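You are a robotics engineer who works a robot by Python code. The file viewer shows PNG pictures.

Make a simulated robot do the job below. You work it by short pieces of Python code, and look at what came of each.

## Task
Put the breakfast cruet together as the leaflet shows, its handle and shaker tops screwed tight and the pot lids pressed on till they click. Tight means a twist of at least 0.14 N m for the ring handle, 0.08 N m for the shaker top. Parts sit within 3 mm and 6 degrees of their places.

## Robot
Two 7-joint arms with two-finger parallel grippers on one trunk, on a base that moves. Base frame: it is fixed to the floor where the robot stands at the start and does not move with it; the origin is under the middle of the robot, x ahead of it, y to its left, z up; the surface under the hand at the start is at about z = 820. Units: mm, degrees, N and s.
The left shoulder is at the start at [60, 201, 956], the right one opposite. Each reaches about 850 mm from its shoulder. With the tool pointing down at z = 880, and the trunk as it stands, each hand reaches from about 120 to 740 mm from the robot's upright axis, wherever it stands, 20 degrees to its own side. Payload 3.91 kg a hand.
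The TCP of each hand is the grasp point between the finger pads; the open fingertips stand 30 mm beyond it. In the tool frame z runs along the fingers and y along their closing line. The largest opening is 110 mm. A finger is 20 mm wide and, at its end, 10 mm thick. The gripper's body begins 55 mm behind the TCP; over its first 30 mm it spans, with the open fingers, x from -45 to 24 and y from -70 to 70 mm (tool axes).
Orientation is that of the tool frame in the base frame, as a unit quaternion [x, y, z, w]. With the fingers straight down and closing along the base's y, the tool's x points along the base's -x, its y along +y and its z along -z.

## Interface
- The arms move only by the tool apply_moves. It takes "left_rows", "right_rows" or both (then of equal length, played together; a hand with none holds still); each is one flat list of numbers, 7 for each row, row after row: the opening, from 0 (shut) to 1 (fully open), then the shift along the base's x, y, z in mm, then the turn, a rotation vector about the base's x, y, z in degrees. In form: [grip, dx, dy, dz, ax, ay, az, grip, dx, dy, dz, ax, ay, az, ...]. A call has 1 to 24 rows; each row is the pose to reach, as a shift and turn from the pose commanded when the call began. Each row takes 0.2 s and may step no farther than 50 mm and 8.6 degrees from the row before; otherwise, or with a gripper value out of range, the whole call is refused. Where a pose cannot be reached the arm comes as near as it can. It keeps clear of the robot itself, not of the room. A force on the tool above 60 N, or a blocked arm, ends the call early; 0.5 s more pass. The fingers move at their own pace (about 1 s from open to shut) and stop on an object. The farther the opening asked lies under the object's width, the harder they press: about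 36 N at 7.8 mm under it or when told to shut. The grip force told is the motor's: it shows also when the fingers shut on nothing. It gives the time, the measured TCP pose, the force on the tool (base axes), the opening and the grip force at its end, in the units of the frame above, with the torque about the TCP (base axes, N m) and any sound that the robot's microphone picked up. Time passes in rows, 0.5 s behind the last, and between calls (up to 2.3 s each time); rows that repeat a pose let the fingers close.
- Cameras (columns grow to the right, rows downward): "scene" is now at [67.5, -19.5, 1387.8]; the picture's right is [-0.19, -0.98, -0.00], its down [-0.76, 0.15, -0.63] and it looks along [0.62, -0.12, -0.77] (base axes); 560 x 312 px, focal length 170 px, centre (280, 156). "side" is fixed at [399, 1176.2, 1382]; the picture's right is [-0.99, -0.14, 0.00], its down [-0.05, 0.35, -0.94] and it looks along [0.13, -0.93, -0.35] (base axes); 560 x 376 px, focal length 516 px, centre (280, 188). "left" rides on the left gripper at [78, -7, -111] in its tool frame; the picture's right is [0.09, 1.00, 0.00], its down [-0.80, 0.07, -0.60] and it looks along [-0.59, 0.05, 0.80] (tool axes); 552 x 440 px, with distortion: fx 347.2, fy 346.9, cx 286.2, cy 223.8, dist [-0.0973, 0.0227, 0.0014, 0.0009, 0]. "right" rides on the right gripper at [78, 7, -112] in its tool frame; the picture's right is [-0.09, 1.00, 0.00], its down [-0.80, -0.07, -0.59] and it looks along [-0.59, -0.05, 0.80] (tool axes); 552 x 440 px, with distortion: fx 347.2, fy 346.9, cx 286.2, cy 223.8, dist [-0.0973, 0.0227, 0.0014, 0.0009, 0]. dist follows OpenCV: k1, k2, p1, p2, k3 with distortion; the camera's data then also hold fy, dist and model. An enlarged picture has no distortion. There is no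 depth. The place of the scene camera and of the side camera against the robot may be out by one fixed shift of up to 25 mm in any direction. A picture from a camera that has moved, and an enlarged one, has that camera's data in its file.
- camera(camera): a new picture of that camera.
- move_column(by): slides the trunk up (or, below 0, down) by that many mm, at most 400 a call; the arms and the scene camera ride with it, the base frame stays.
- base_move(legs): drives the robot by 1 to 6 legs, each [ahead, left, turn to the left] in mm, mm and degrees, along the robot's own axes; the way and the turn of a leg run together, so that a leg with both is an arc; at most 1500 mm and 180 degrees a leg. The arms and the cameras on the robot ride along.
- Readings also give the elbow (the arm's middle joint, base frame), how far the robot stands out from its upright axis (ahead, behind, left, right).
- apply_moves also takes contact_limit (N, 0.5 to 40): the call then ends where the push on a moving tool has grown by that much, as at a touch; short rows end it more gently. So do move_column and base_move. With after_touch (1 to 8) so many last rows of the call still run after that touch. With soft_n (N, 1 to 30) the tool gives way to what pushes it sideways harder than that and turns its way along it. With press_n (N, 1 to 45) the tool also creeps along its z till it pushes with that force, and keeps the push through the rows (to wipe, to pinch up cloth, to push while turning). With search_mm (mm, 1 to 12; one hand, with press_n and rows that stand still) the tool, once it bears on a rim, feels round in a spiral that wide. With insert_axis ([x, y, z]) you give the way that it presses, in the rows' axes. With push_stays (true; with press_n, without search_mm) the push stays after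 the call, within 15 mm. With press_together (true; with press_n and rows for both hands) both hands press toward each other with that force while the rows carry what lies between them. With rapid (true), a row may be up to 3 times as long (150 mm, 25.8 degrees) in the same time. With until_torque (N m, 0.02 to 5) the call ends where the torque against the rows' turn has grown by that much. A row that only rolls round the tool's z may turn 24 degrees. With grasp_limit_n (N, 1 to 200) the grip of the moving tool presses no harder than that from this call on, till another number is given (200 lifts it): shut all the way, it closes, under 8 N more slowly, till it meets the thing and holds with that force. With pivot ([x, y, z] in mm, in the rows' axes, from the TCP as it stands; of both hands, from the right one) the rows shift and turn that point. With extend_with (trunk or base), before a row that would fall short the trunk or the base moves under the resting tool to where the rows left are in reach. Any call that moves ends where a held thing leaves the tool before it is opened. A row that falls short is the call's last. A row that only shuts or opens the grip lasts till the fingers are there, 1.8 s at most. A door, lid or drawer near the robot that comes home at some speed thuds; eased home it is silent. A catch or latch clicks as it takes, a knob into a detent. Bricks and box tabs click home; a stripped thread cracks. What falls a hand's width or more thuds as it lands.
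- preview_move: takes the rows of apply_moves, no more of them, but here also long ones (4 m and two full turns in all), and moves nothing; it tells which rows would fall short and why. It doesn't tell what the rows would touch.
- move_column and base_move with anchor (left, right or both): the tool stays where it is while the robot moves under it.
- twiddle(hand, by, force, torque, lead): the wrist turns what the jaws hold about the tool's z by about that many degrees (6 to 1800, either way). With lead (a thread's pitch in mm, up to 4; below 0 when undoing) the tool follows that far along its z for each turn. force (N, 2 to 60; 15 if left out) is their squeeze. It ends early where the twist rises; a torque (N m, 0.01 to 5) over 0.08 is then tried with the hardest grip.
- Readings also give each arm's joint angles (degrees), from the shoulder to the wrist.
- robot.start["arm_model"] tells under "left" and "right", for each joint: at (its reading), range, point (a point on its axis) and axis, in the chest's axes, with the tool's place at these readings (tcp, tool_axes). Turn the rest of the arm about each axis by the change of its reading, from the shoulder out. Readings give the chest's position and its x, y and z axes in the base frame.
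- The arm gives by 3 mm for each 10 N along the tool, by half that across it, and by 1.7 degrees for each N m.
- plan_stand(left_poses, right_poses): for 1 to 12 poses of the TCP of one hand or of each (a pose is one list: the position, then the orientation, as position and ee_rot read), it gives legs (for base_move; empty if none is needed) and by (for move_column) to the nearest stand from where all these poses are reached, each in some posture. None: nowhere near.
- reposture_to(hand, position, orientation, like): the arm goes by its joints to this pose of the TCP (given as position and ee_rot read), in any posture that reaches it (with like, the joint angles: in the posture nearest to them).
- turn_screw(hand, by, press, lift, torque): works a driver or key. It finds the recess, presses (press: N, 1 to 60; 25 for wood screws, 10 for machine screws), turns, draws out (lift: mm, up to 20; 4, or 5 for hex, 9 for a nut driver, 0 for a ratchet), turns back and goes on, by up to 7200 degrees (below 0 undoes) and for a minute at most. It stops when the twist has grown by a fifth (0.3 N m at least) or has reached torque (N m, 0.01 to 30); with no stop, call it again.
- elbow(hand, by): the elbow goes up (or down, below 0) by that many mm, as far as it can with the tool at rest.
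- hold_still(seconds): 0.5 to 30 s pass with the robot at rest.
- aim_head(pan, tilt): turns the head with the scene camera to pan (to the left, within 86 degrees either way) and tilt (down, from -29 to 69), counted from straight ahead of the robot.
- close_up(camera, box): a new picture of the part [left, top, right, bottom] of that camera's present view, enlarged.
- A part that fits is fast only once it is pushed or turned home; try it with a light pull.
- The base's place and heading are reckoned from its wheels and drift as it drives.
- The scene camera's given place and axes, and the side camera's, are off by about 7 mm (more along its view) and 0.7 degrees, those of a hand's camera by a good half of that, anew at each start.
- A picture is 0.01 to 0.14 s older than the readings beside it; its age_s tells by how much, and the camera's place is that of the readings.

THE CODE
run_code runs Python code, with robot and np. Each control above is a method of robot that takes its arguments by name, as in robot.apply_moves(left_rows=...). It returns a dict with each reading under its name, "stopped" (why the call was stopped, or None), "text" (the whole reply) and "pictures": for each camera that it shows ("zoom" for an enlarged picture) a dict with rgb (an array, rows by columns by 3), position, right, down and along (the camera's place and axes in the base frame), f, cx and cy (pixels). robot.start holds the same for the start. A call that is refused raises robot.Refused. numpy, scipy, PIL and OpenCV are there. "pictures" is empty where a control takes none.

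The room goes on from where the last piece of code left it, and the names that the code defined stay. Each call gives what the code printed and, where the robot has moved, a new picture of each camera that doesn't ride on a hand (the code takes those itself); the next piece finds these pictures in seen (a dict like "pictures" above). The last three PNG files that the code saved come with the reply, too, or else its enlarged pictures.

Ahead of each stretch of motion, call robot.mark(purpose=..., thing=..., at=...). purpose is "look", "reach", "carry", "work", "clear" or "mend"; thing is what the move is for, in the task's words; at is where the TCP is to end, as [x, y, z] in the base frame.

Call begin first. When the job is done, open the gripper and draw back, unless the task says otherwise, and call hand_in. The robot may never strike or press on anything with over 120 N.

Request:
begin()

```text
The code runs in /workdir/runs/start0.
time: 0.0
left_position: [444.4, 34.4, 1071.9]
left_ee_rot: [0.0, 1.0, 0.0, -0.001]
left_contact_force: [0.0, 0.4, -0.6]
left_wrist_torque: [-0.02, 0.01, -0.02]
left_width: 110.1
left_finger_force: 0.1
left_joint angles: [-37.8, 28.2, -4.6, 71.8, -14.5, 91.4, 34.6]
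left_elbow: [185.4, 212.1, 1268.7]
right_position: [348.8, -335.6, 1171.3]
right_ee_rot: [0.002, 1.0, 0.001, 0.0]
right_contact_force: [0.3, 0.8, -0.1]
right_wrist_torque: [0.01, 0.0, 0.04]
right_width: 109.9
right_finger_force: 0.0
right_joint angles: [18.6, -1.2, 21.8, 71.7, -20.8, 109.3, -3.7]
right_elbow: [54.5, -314.8, 1273.2]
trunk travel left (down, up): [-400.0, 190.0]
robot x, y, heading: [-1.6, -0.9, -0.1]
stands out: [496.0, 287.0, 298.0, 405.0]
chest position: [2.2, -1.2, 955.9]
chest axes: [[1.0, 0.0, -0.0014], [0.0, 1.0, 0.0007], [0.0014, -0.0007, 1.0]]
head pan, tilt: [-11.0, 50.7]
at 0 s; pictures: scene, side
```

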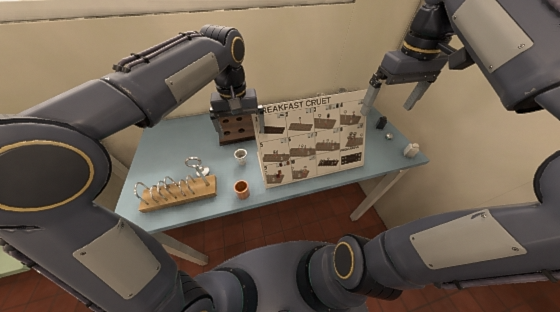

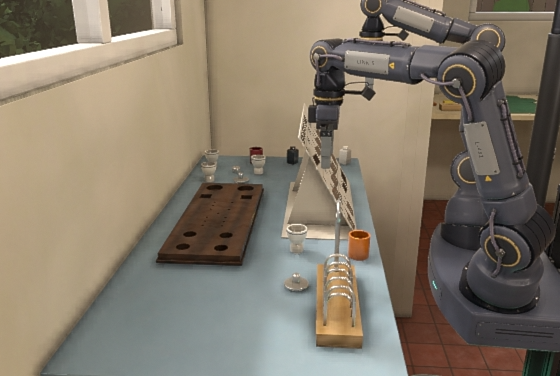

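```python
import os
from PIL import Image
print(robot.start.keys())
print(robot.start['arm_model'])
for k,v in robot.start['pictures'].items():
    print(k,{a:(b if a!='rgb' else b.shape) for a,b in v.items()})
r=robot.close_up(camera='scene',box=[250,85,375,195])
print(r['text'])
print({a:(b if a!='rgb' else b.shape) for a,b in r['pictures']['zoom'].items()})
```

```text
dict_keys(['stopped', 'text', 'time', 'left_position', 'left_ee_rot', 'left_contact_force', 'left_wrist_torque', 'left_width', 'left_finger_force', 'left_joint angles', 'left_elbow', 'right_position', 'right_ee_rot', 'right_contact_force', 'right_wrist_torque', 'right_width', 'right_finger_force', 'right_joint angles', 'right_elbow', 'trunk travel left (down, up)', 'robot x, y, heading', 'stands out', 'chest position', 'chest axes', 'head pan, tilt', 'pictures', 'arm_model'])
{'left': {'at': [-37.78, 28.15, -4.58, 71.76, -14.47, 91.43, 34.61], 'range': [[-129.0, 129.0], [-84.0, 118.0], [-147.0, 147.0], [2.0, 152.0], [-164.0, 164.0], [-115.0, 115.0], [-172.0, 172.0]], 'point': [[58.9, 146.8, -151.0], [58.7, 202.1, 0.2], [96.3, 205.2, 94.3], [184.3, 212.7, 313.8], [266.4, 156.0, 316.5], [441.0, 35.6, 322.2], [441.1, 35.5, 252.2]], 'axis': [[-0.0013, 0.3435, 0.9392], [0.6131, 0.7422, -0.2707], [-0.3716, -0.0314, -0.9279], [0.5555, 0.7933, -0.2493], [-0.8228, 0.5677, -0.027], [0.5679, 0.8231, 0.0005], [-0.0019, 0.0007, 1.0]], 'slides': [False, False, False, False, False, False, False], 'tcp': [441.4, 35.4, 117.2], 'tool_axes': [[-1.0, -0.0001, -0.0019], [-0.0001, 1.0, -0.0007], [0.0019, -0.0007, -1.0]]}, 'right': {'at': [18.63, -1.17, 21.81, 71.71, -20.76, 109.25, -3.7], 'range': [[-129.0, 129.0], [-84.0, 118.0], [-147.0, 147.0], [2.0, 152.0], [-164.0, 164.0], [-115.0, 115.0], [-172.0, 172.0]], 'point': [[58.9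, -145.7, -150.8], [58.7, -200.8, 0.4], [56.6, -234.8, 95.9], [51.7, -314.4, 318.7], [145.7, -320.5, 351.8], [345.4, -333.7, 422.2], [345.6, -333.7, 352.2]], 'axis': [[0.0013, 0.3423, -0.9396], [0.3189, 0.8904, 0.3248], [-0.0206, -0.3361, 0.9416], [-0.0559, 0.9407, 0.3345], [0.9414, -0.062, 0.3317], [0.0657, 0.9978, 0.0002], [0.0021, 0.0001, -1.0]], 'slides': [False, False, False, False, False, False, False], 'tcp': [345.8, -333.7, 217.2], 'tool_axes': [[-1.0, 0.0012, -0.0021], [0.0012, 1.0, 0.0001], [0.0021, 0.0001, -1.0]]}}
scene {'position': array([  67.5,  -19.5, 1387.8]), 'right': array([-1.900e-01, -9.818e-01, -4.000e-04]), 'down': array([-0.7602,  0.1474, -0.6327]), 'along': array([ 0.6213, -0.1199, -0.7744]), 'f': 169.6, 'cx': 280.0, 'cy': 156.0, 'age_s': 0.051, 'rgb': (312, 560, 3)}
right {'position': array([ 272.3, -329.3, 1282.6]), 'right': array([8.92e-02, 9.96e-01, 9.00e-04]), 'down': array([ 0.8019, -0.0723,  0.5931]), 'along': array([ 0.5908, -0.0522, -0.8052]), 'f': 347.2, 'cx': 286.2, 'cy': 223.8, 'fy': 346.9, 'dist': array([-0.0973,  0.0227,  0.0014,  0.0009,  0.    ]), 'model': 'radial', 'age_s': 0.026, 'rgb': (440, 552, 3)}
left {'position': array([ 367. ,   27.7, 1182.1]), 'right': array([-0.0863,  0.9963,  0.0015]), 'down': array([0.8023, 0.0685, 0.5929]), 'along': array([ 0.5906,  0.0524, -0.8053]), 'f': 347.2, 'cx': 286.2, 'cy': 223.8, 'fy': 346.9, 'dist': array([-0.0973,  0.0227,  0.0014,  0.0009,  0.    ]), 'model': 'radial', 'age_s': 0.039, 'rgb': (440, 552, 3)}
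side {'position': array([ 399. , 1176.2, 1382. ]), 'right': array([-0.9898, -0.1426,  0.    ]), 'down': array([-0.0499,  0.3463, -0.9368]), 'along': array([ 0.1336, -0.9272, -0.3499]), 'f': 516.5, 'cx': 280.0, 'cy': 188.0, 'age_s': 0.099, 'rgb': (376, 560, 3)}
2.84 times; it has an f, cx and cy of its own
{'position': array([  67.5,  -19.5, 1387.8]), 'right': array([-1.900e-01, -9.818e-01, -4.000e-04]), 'down': array([-0.7602,  0.1474, -0.6327]), 'along': array([ 0.6213, -0.1199, -0.7744]), 'f': 481.1, 'cx': 187.8, 'cy': 201.4, 'age_s': 0.051, 'rgb': (312, 560, 3)}
at 0 s; pictures: 002_zoom.png
```

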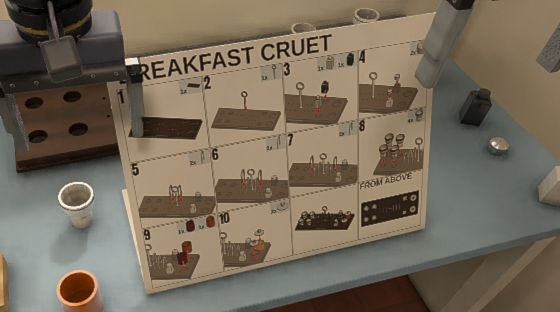

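```python
def save(im,name,scale=1):
    I=Image.fromarray(np.asarray(im).astype(np.uint8))
    if scale!=1: I=I.resize((int(I.width*scale),int(I.height*scale)),Image.LANCZOS)
    I.save(name)
def zoom(cam,box):
    return robot.close_up(camera=cam,box=[float(x) for x in box])['pictures']['zoom']
a=zoom('scene',[255,100,315,134])
print(a['f'],a['rgb'].shape)
b=zoom('scene',[310,95,370,129])
save(np.vstack([a['rgb'],b['rgb']]),'a.png',1.6)
save(robot.camera(camera='left')['pictures']['left']['rgb'],'l.png',1.5)
save(robot.camera(camera='right')['pictures']['right']['rgb'],'r.png',1.5)
```

```text
1556.6 (312, 560, 3)
at 0 s; pictures: a.png, l.png, r.png
```

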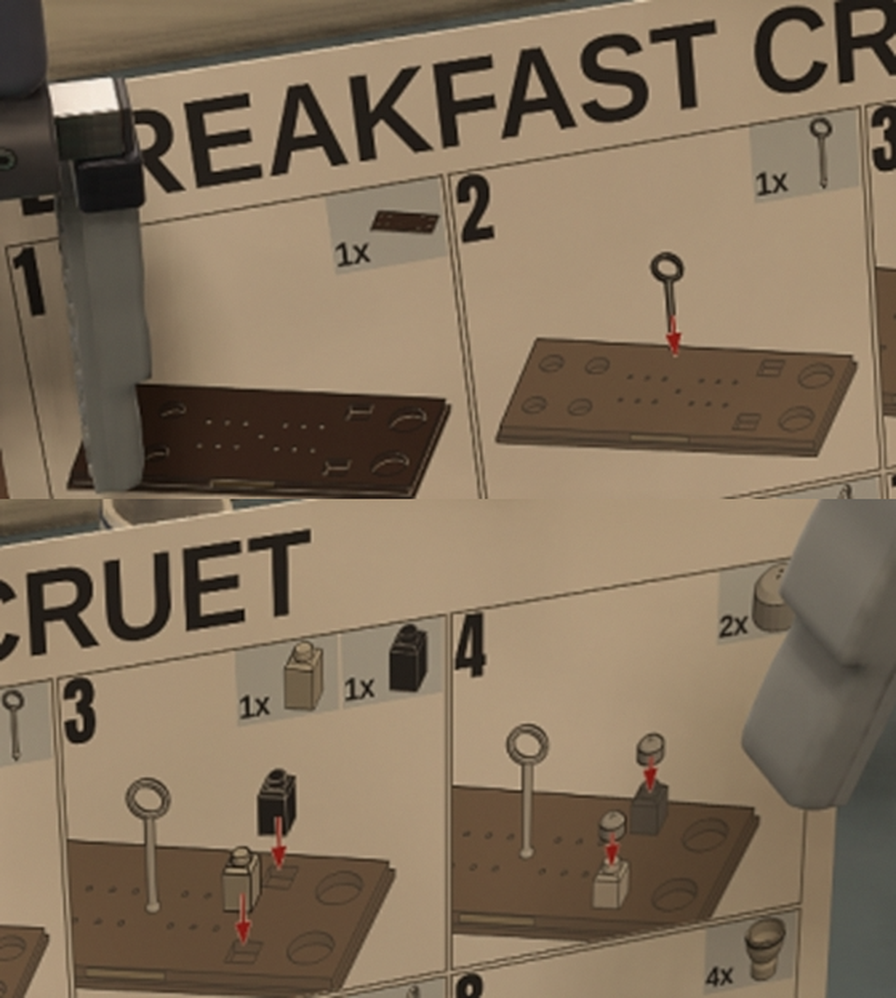

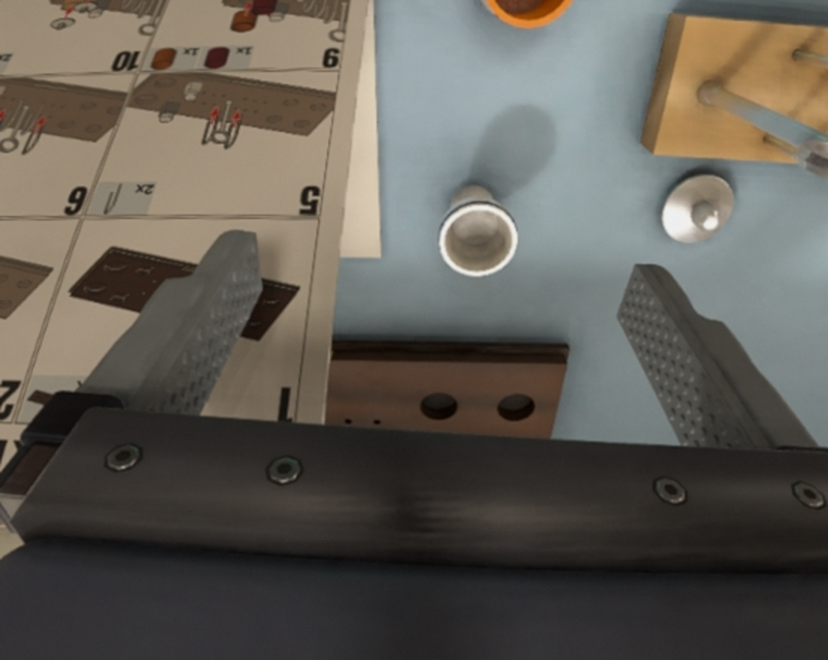

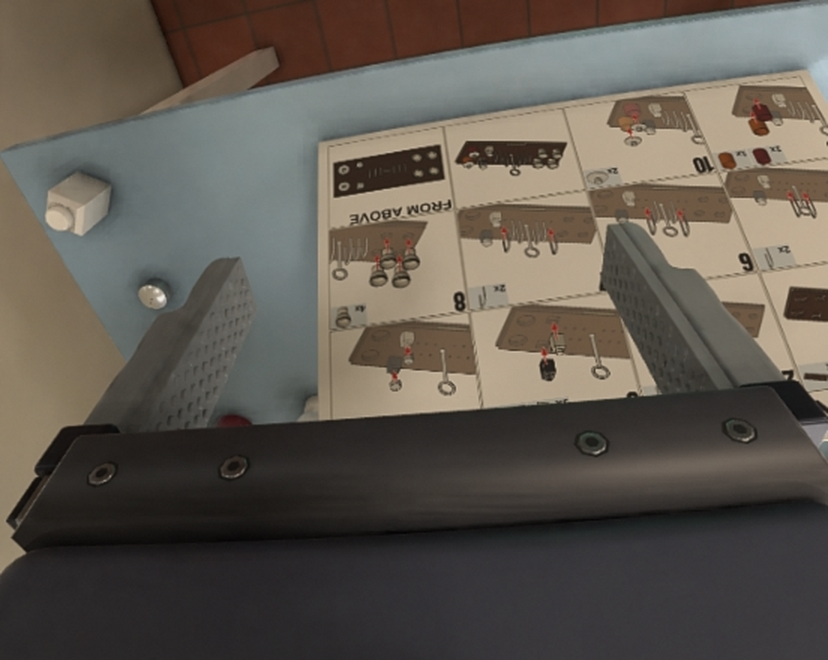

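```python
def grid(cam,boxes,name,cols=2,scale=1.0):
    ims=[zoom(cam,b)['rgb'] for b in boxes]
    while len(ims)%cols: ims.append(np.zeros_like(ims[0]))
    rows=[np.hstack(ims[i:i+cols]) for i in range(0,len(ims),cols)]
    save(np.vstack(rows),name,scale)
grid('scene',[[258,135,315,167],[310,128,367,160],[260,158,317,190],[310,146,367,178]],'a.png',2,1.5)
z=zoom('right',[215,85,385,220]); save(z['rgb'][::-1,::-1],'b.png',2)
z=zoom('right',[375,40,552,180]); save(z['rgb'][::-1,::-1],'c.png',2)
```

```text
at 0 s; pictures: a.png, b.png, c.png
```

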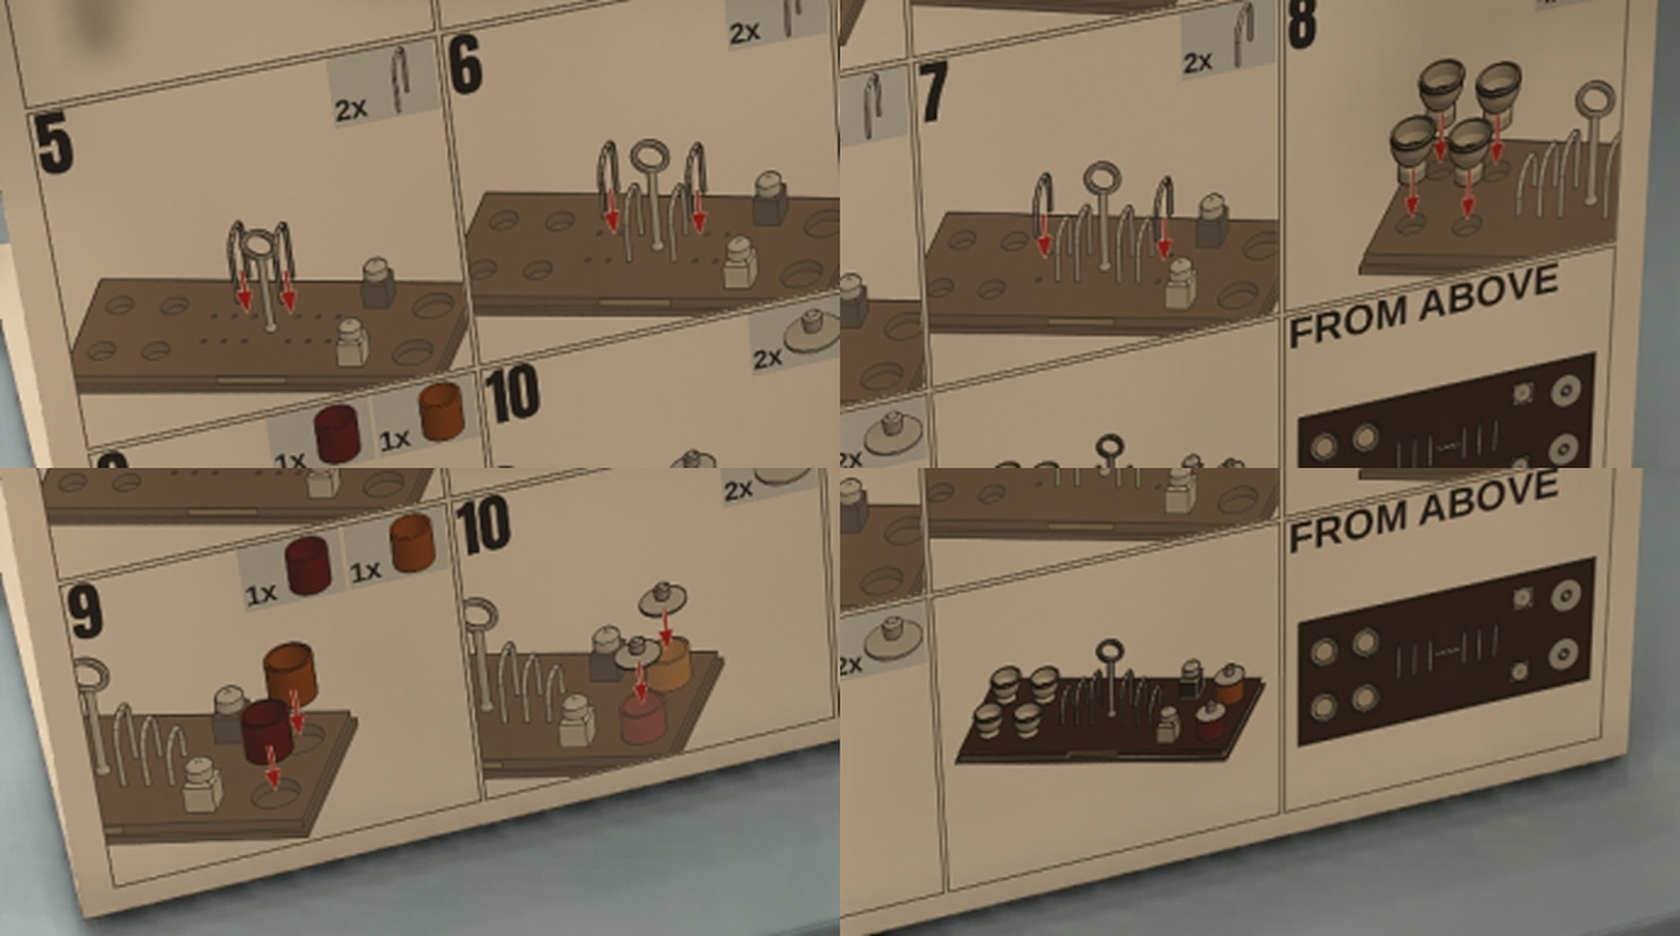

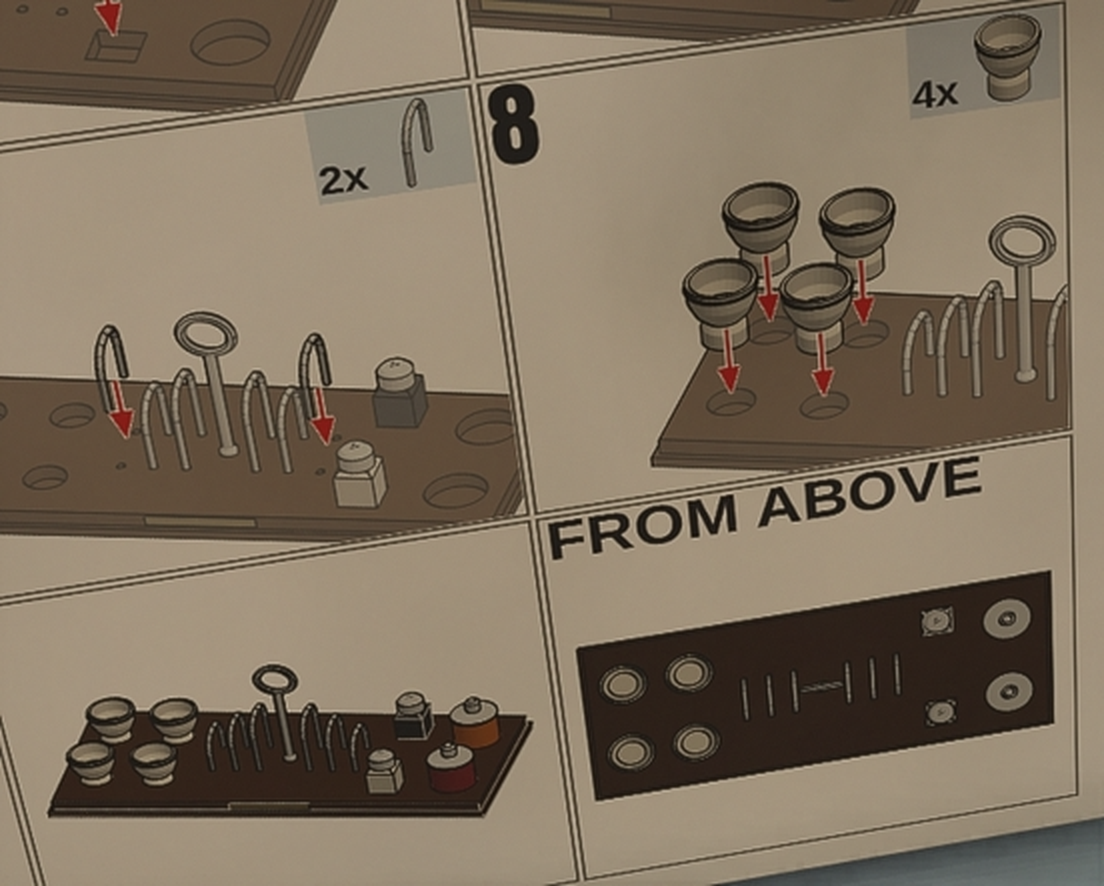

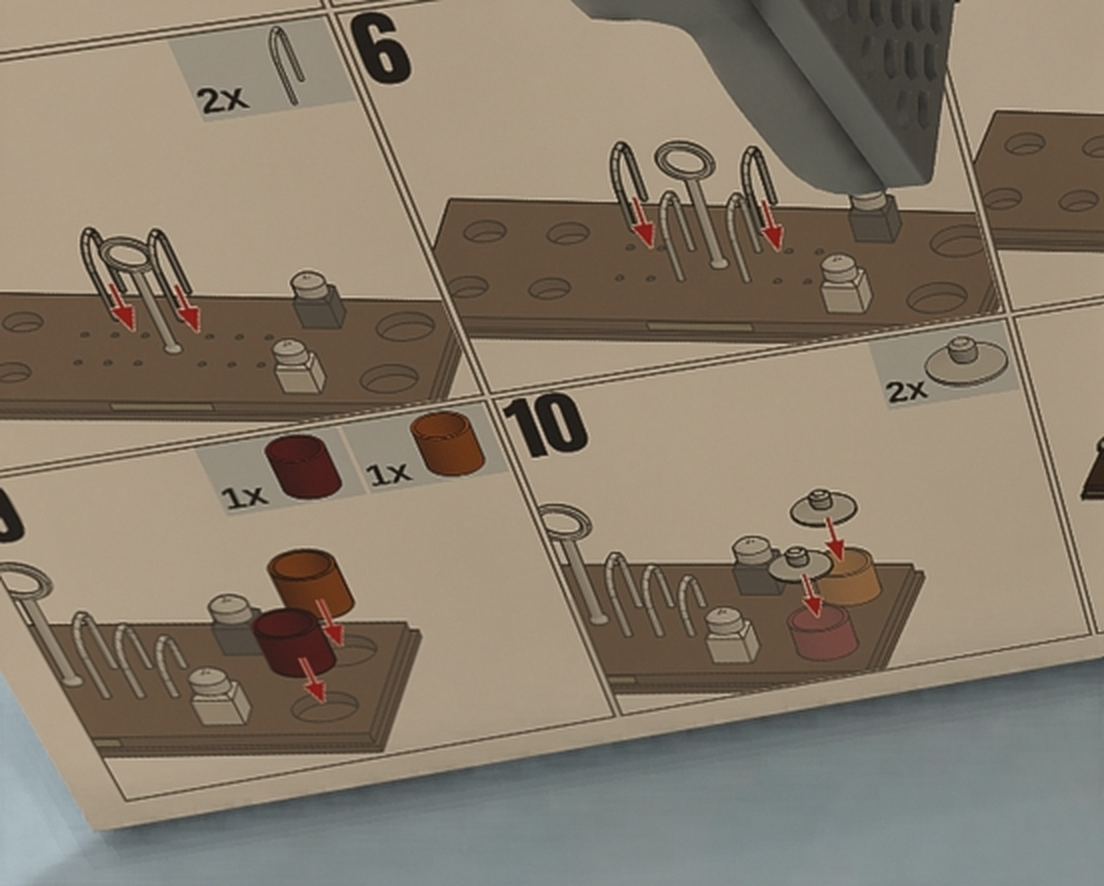

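```python
grid('side',[[180,135,290,205],[270,135,380,205],[145,175,290,275],[275,195,400,355]],'a.png',2,1.5)
grid('scene',[[130,150,220,215],[200,110,270,205],[360,100,430,170],[290,75,380,115]],'b.png',2,1.5)
z=zoom('left',[400,0,552,180]); save(z['rgb'][::-1,::-1],'c.png',2)
```

```text
at 0 s; pictures: a.png, b.png, c.png
```

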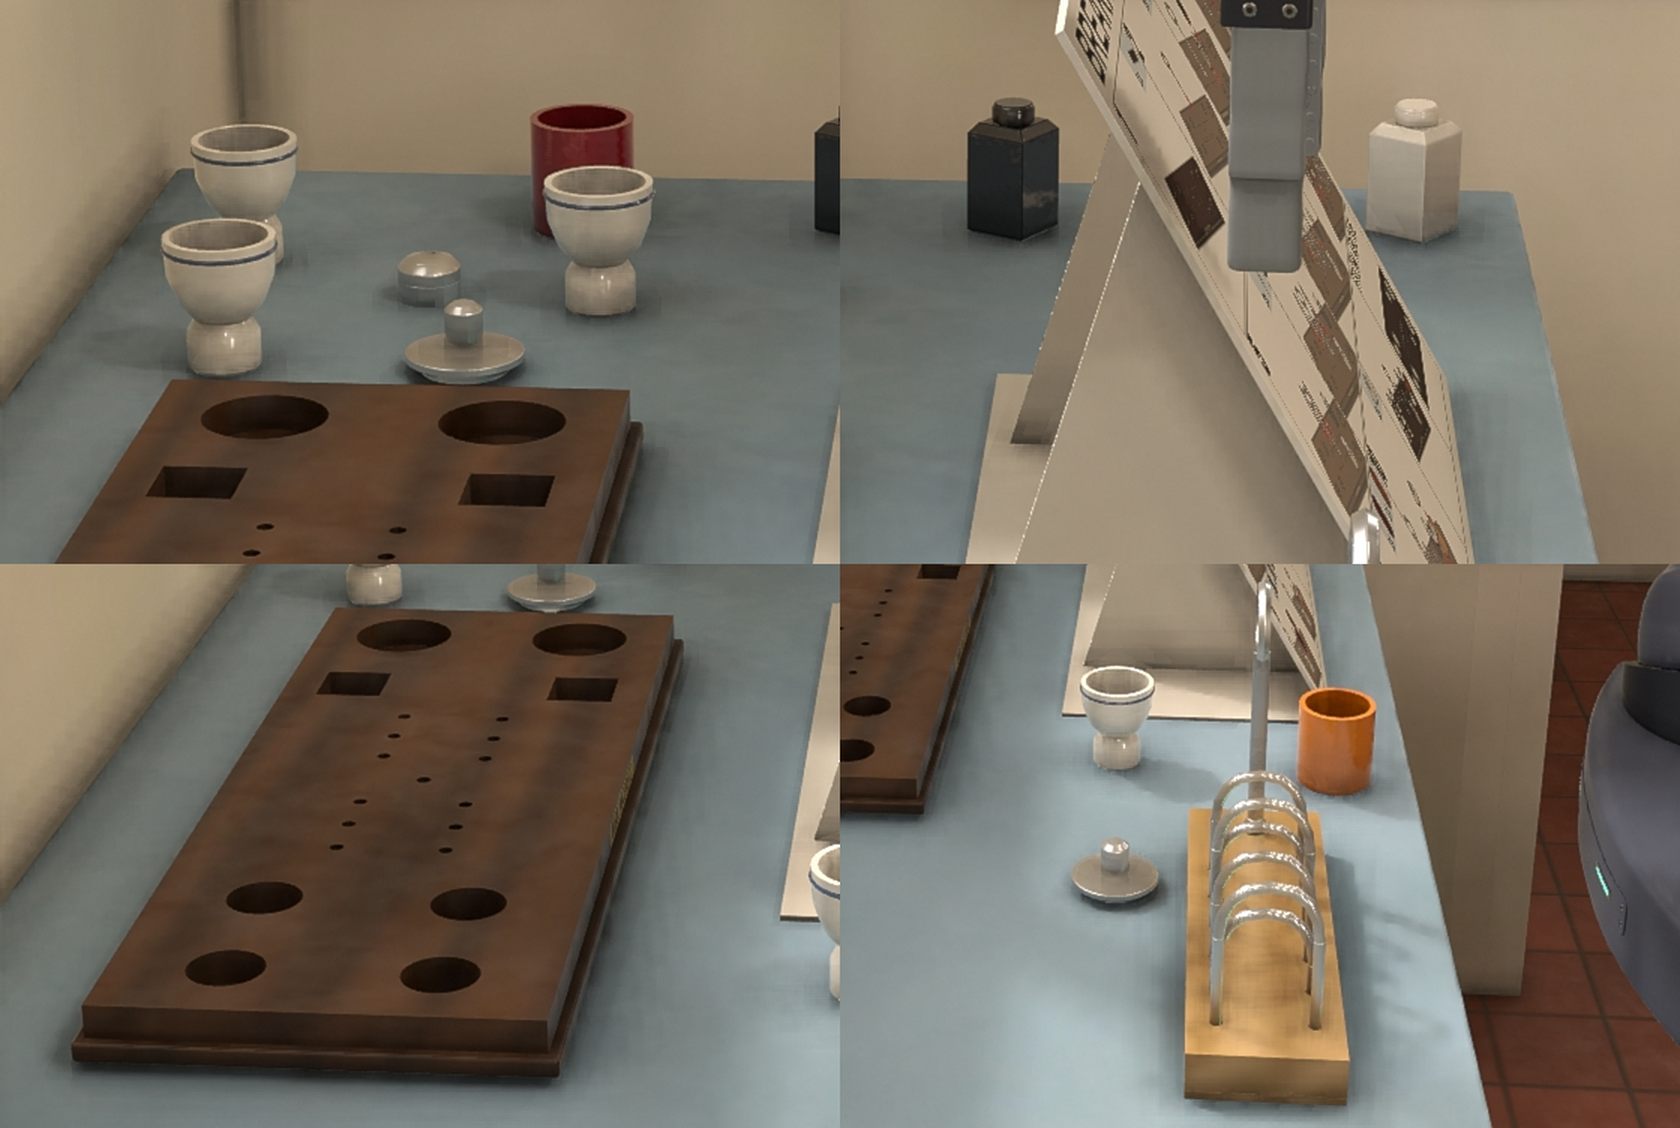

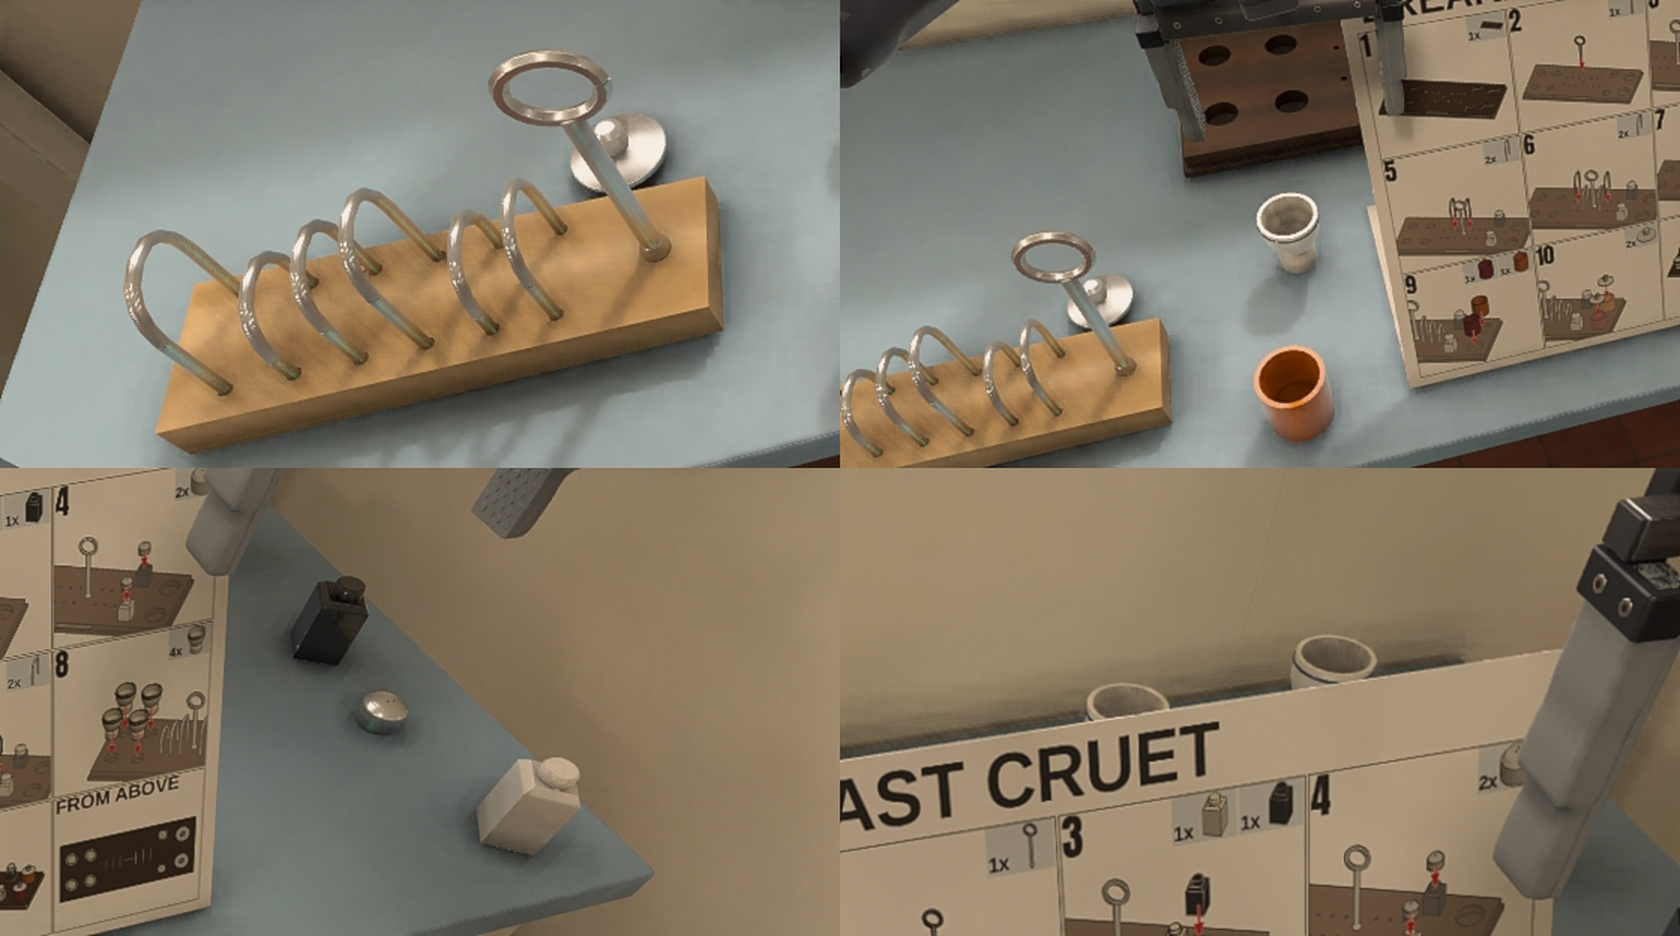

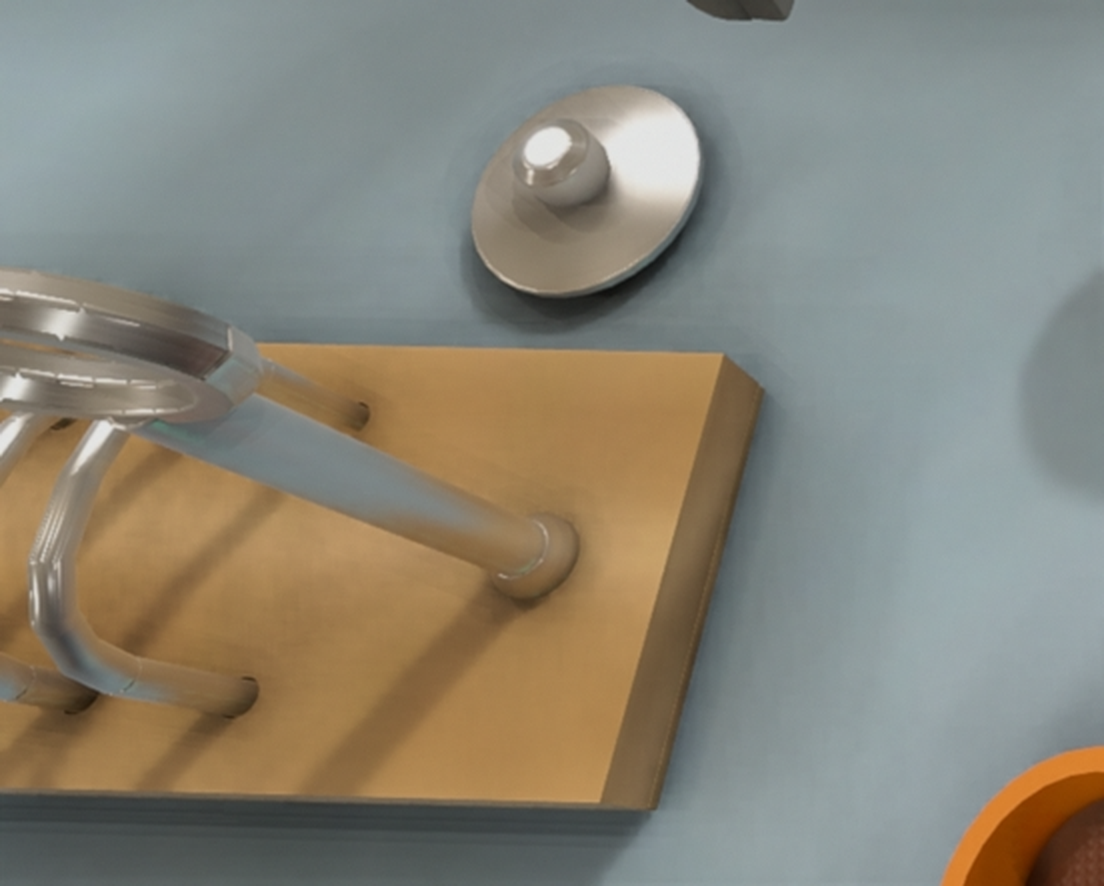

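```python
import cv2
from scipy.spatial.transform import Rotation as Rot
from scipy.optimize import least_squares
np.set_printoptions(precision=2,suppress=True,linewidth=150)
def axes(p):
    M=np.array([p['right'],p['down'],p['along']],float)
    U,S,V=np.linalg.svd(M); return U@V
def ray(p,u,v):
    if p.get('dist') is not None:
        K=np.array([[p['f'],0,p['cx']],[0,p.get('fy',p['f']),p['cy']],[0,0,1]])
        x,y=cv2.undistortPoints(np.array([[[u,v]]],float),K,np.array(p['dist']))[0,0]
    else:
        x=(u-p['cx'])/p['f']; y=(v-p['cy'])/p.get('fy',p['f'])
    d=axes(p).T@np.array([x,y,1.]); return np.array(p['position'],float),d/np.linalg.norm(d)
def onz(p,u,v,z):
    o,d=ray(p,u,v); return o+d*(z-o[2])/d[2]
def proj(p,X):
    X=np.atleast_2d(np.array(X,float)); c=(X-np.array(p['position']))@axes(p).T
    x=c[:,0]/c[:,2]; y=c[:,1]/c[:,2]
    if p.get('dist') is not None:
        k1,k2,p1,p2,k3=p['dist']; r2=x*x+y*y; k=1+k1*r2+k2*r2*r2
        x,y=x*k+2*p1*x*y+p2*(r2+2*x*x), y*k+p1*(r2+2*y*y)+2*p2*x*y
    return np.stack([x*p['f']+p['cx'],y*p.get('fy',p['f'])+p['cy']],1)
def tri(obs):
    A=np.zeros((3,3)); b=np.zeros(3); R=[]
    for p,u,v in obs:
        o,d=ray(p,u,v); M=np.eye(3)-np.outer(d,d); A+=M; b+=M@o; R.append((o,M))
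    X=np.linalg.solve(A,b); return X,np.array([np.linalg.norm(M@(X-o)) for o,M in R])
P0=robot.start['pictures']
sc,sd,L0,R0=P0['scene'],P0['side'],P0['left'],P0['right']
# egg cup near leaflet: rim centre
print('cup rim',tri([(sc,240.2,153.5),(sd,297,229),(L0,478/1.5,237/1.5)]))
print('orange rim',tri([(sc,240.8,186.5),(sd,359.7,234.5)]))
print('board corner',tri([(sc,219.3,141),(sd,242,256),(L0,565/1.5,362/1.5)]))
for n,(u,v) in dict(tblFL=(118,213),tblFR=(430,162),rackA=(138,208),rackB=(215,193),white=(410,156),black=(381,128),top1=(389,137),leafL=(265,189),leafR=(367,166),orange=(242,195),cup=(241,161),lid=(204,170)).items():
    print(n,[onz(sc,u,v,z)[:2] for z in (820,780,760)])
```

```text
cup rim (array([520.22,  64.56, 864.72]), array([13.13,  4.33, 10.2 ]))
orange rim (array([375.62,  61.2 , 858.24]), array([6.21, 6.21]))
board corner (array([637.39, 158.54, 836.76]), array([13.82,  8.67,  9.82]))
tblFL [array([382.44, 479.7 ]), array([404.63, 514.86]), array([415.72, 532.45])]
tblFR [array([ 371.18, -719.71]), array([ 392.57, -769.04]), array([ 403.26, -793.7 ])]
rackA [array([388.5 , 418.83]), array([411.11, 449.71]), array([422.42, 465.15])]
rackB [array([396.28, 160.08]), array([419.44, 172.73]), array([431.02, 179.06])]
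white [array([ 416.1 , -658.95]), array([ 440.66, -704.  ]), array([ 452.94, -726.52])]
black [array([ 604.34, -637.07]), array([ 642.16, -680.58]), array([ 661.07, -702.33])]
top1 [array([ 538.93, -638.64]), array([ 572.15, -682.26]), array([ 588.75, -704.07])]
leafL [array([377.61, -22.28]), array([399.45, -22.47]), array([410.38, -22.57])]
leafR [array([ 402.47, -449.49]), array([ 426.07, -479.78]), array([ 437.87, -494.93])]
orange [array([369.38,  63.2 ]), array([390.65,  69.03]), array([401.28,  71.94])]
cup [array([527.61,  59.42]), array([560.02,  64.98]), array([576.23,  67.76])]
lid [array([509.73, 208.75]), array([540.88, 224.83]), array([556.46, 232.87])]
at 0 s; pictures: none, as the robot has not moved
```

```python
Z={}
def zs(name,cam,box,scale=2,flip=False):
    z=zoom(cam,box); Z[name]=z; z['scale']=scale; z['flip']=flip
    save(z['rgb'][::-1,::-1] if flip else z['rgb'],name+'.png',scale); return z
def uv(z,u,v):
    s=z.get('scale',1); u=(u+.5)/s-.5; v=(v+.5)/s-.5
    if z.get('flip'): u=z['rgb'].shape[1]-1-u; v=z['rgb'].shape[0]-1-v
    return (z,u,v)
zs('s1','side',[270,80,480,260],2.2)
zs('s2','side',[380,150,560,376],2.2)
zs('s3','scene',[190,80,390,215],2.5)
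```

```text
at 0 s; pictures: s1.png, s2.png, s3.png
```

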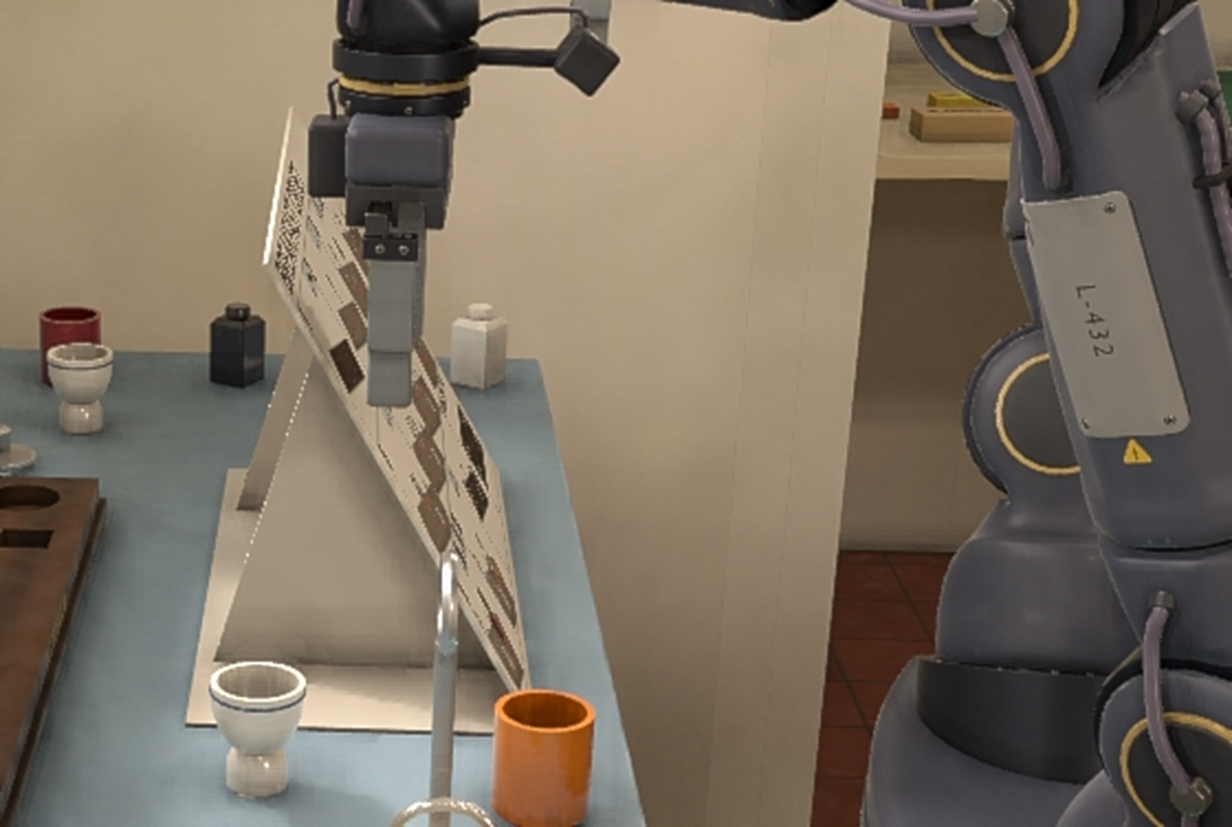

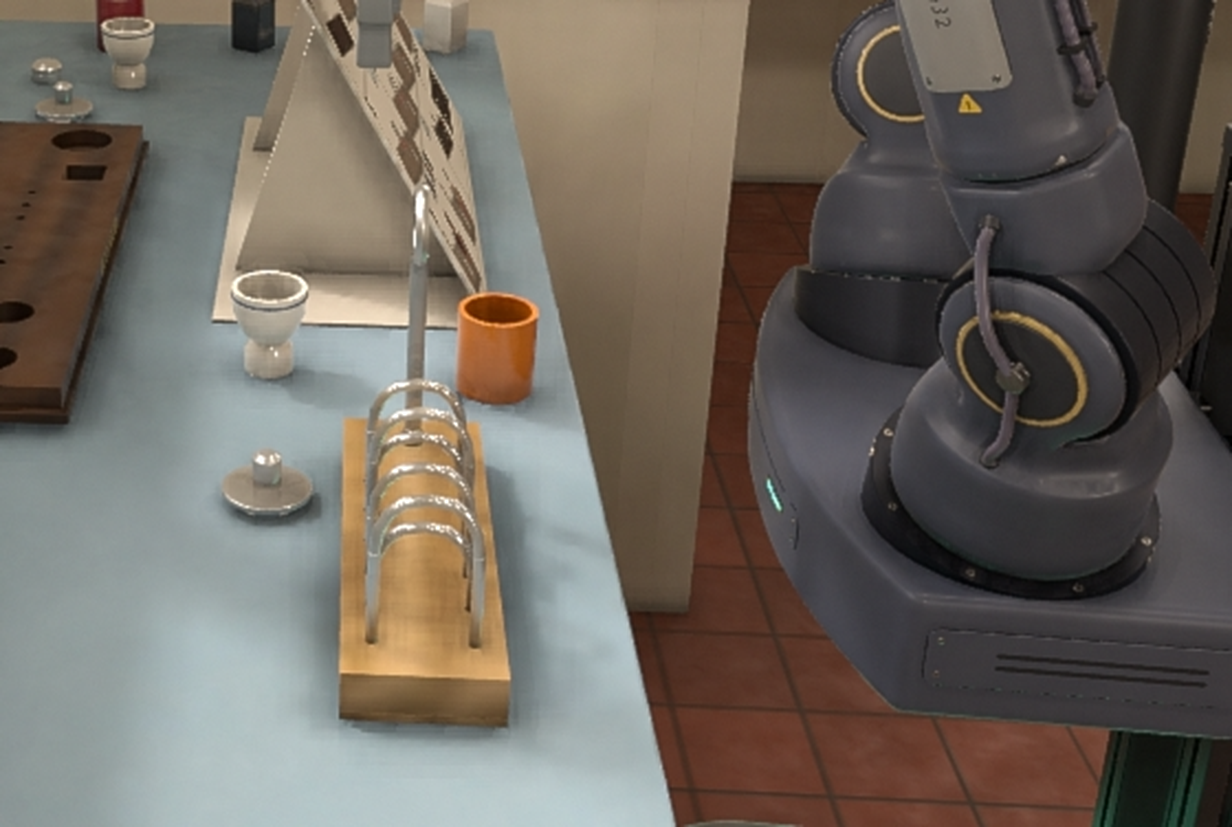

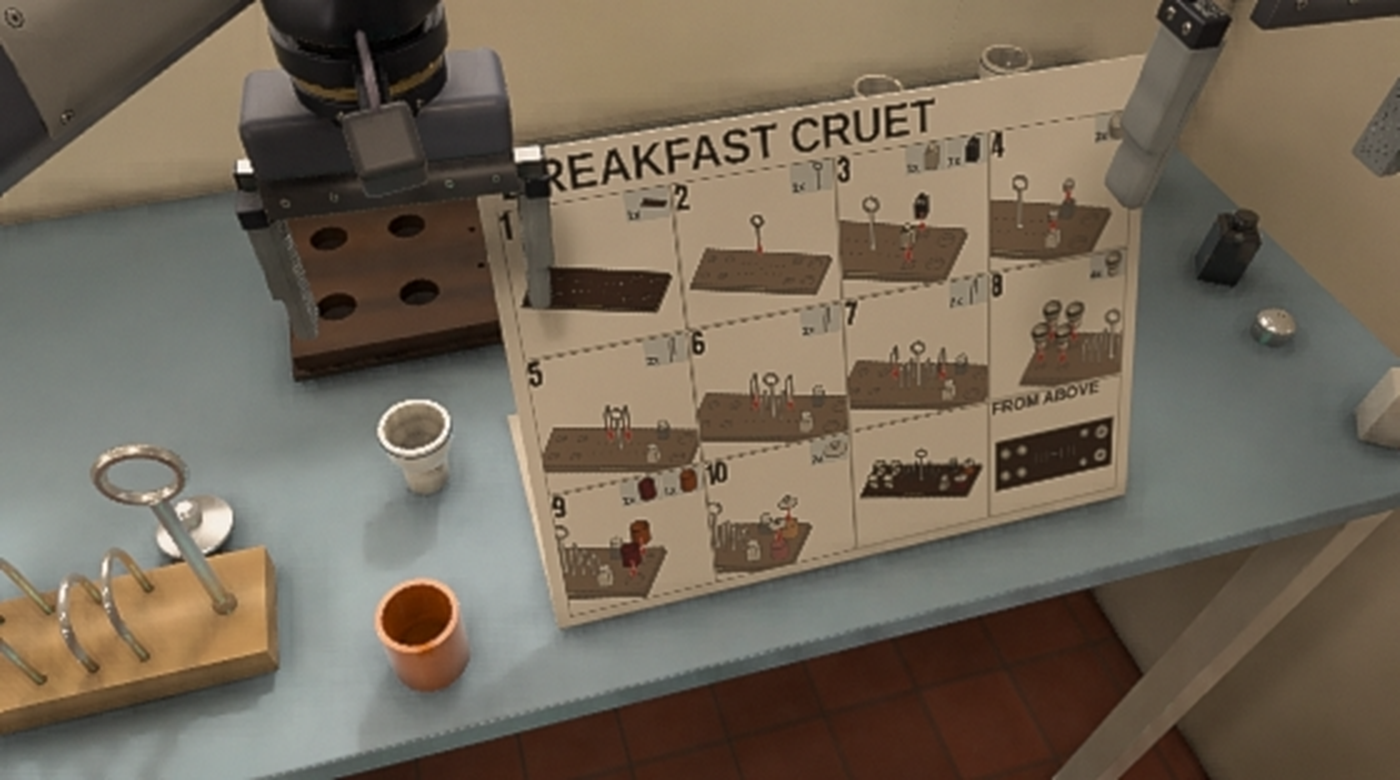

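```python
zs('l1','left',[200,0,552,300],2.2,True)
zs('r1','right',[0,20,260,300],2.2,True)
zs('s4','side',[145,140,400,290],2.5)
```

```text
at 0 s; pictures: l1.png, r1.png, s4.png
```

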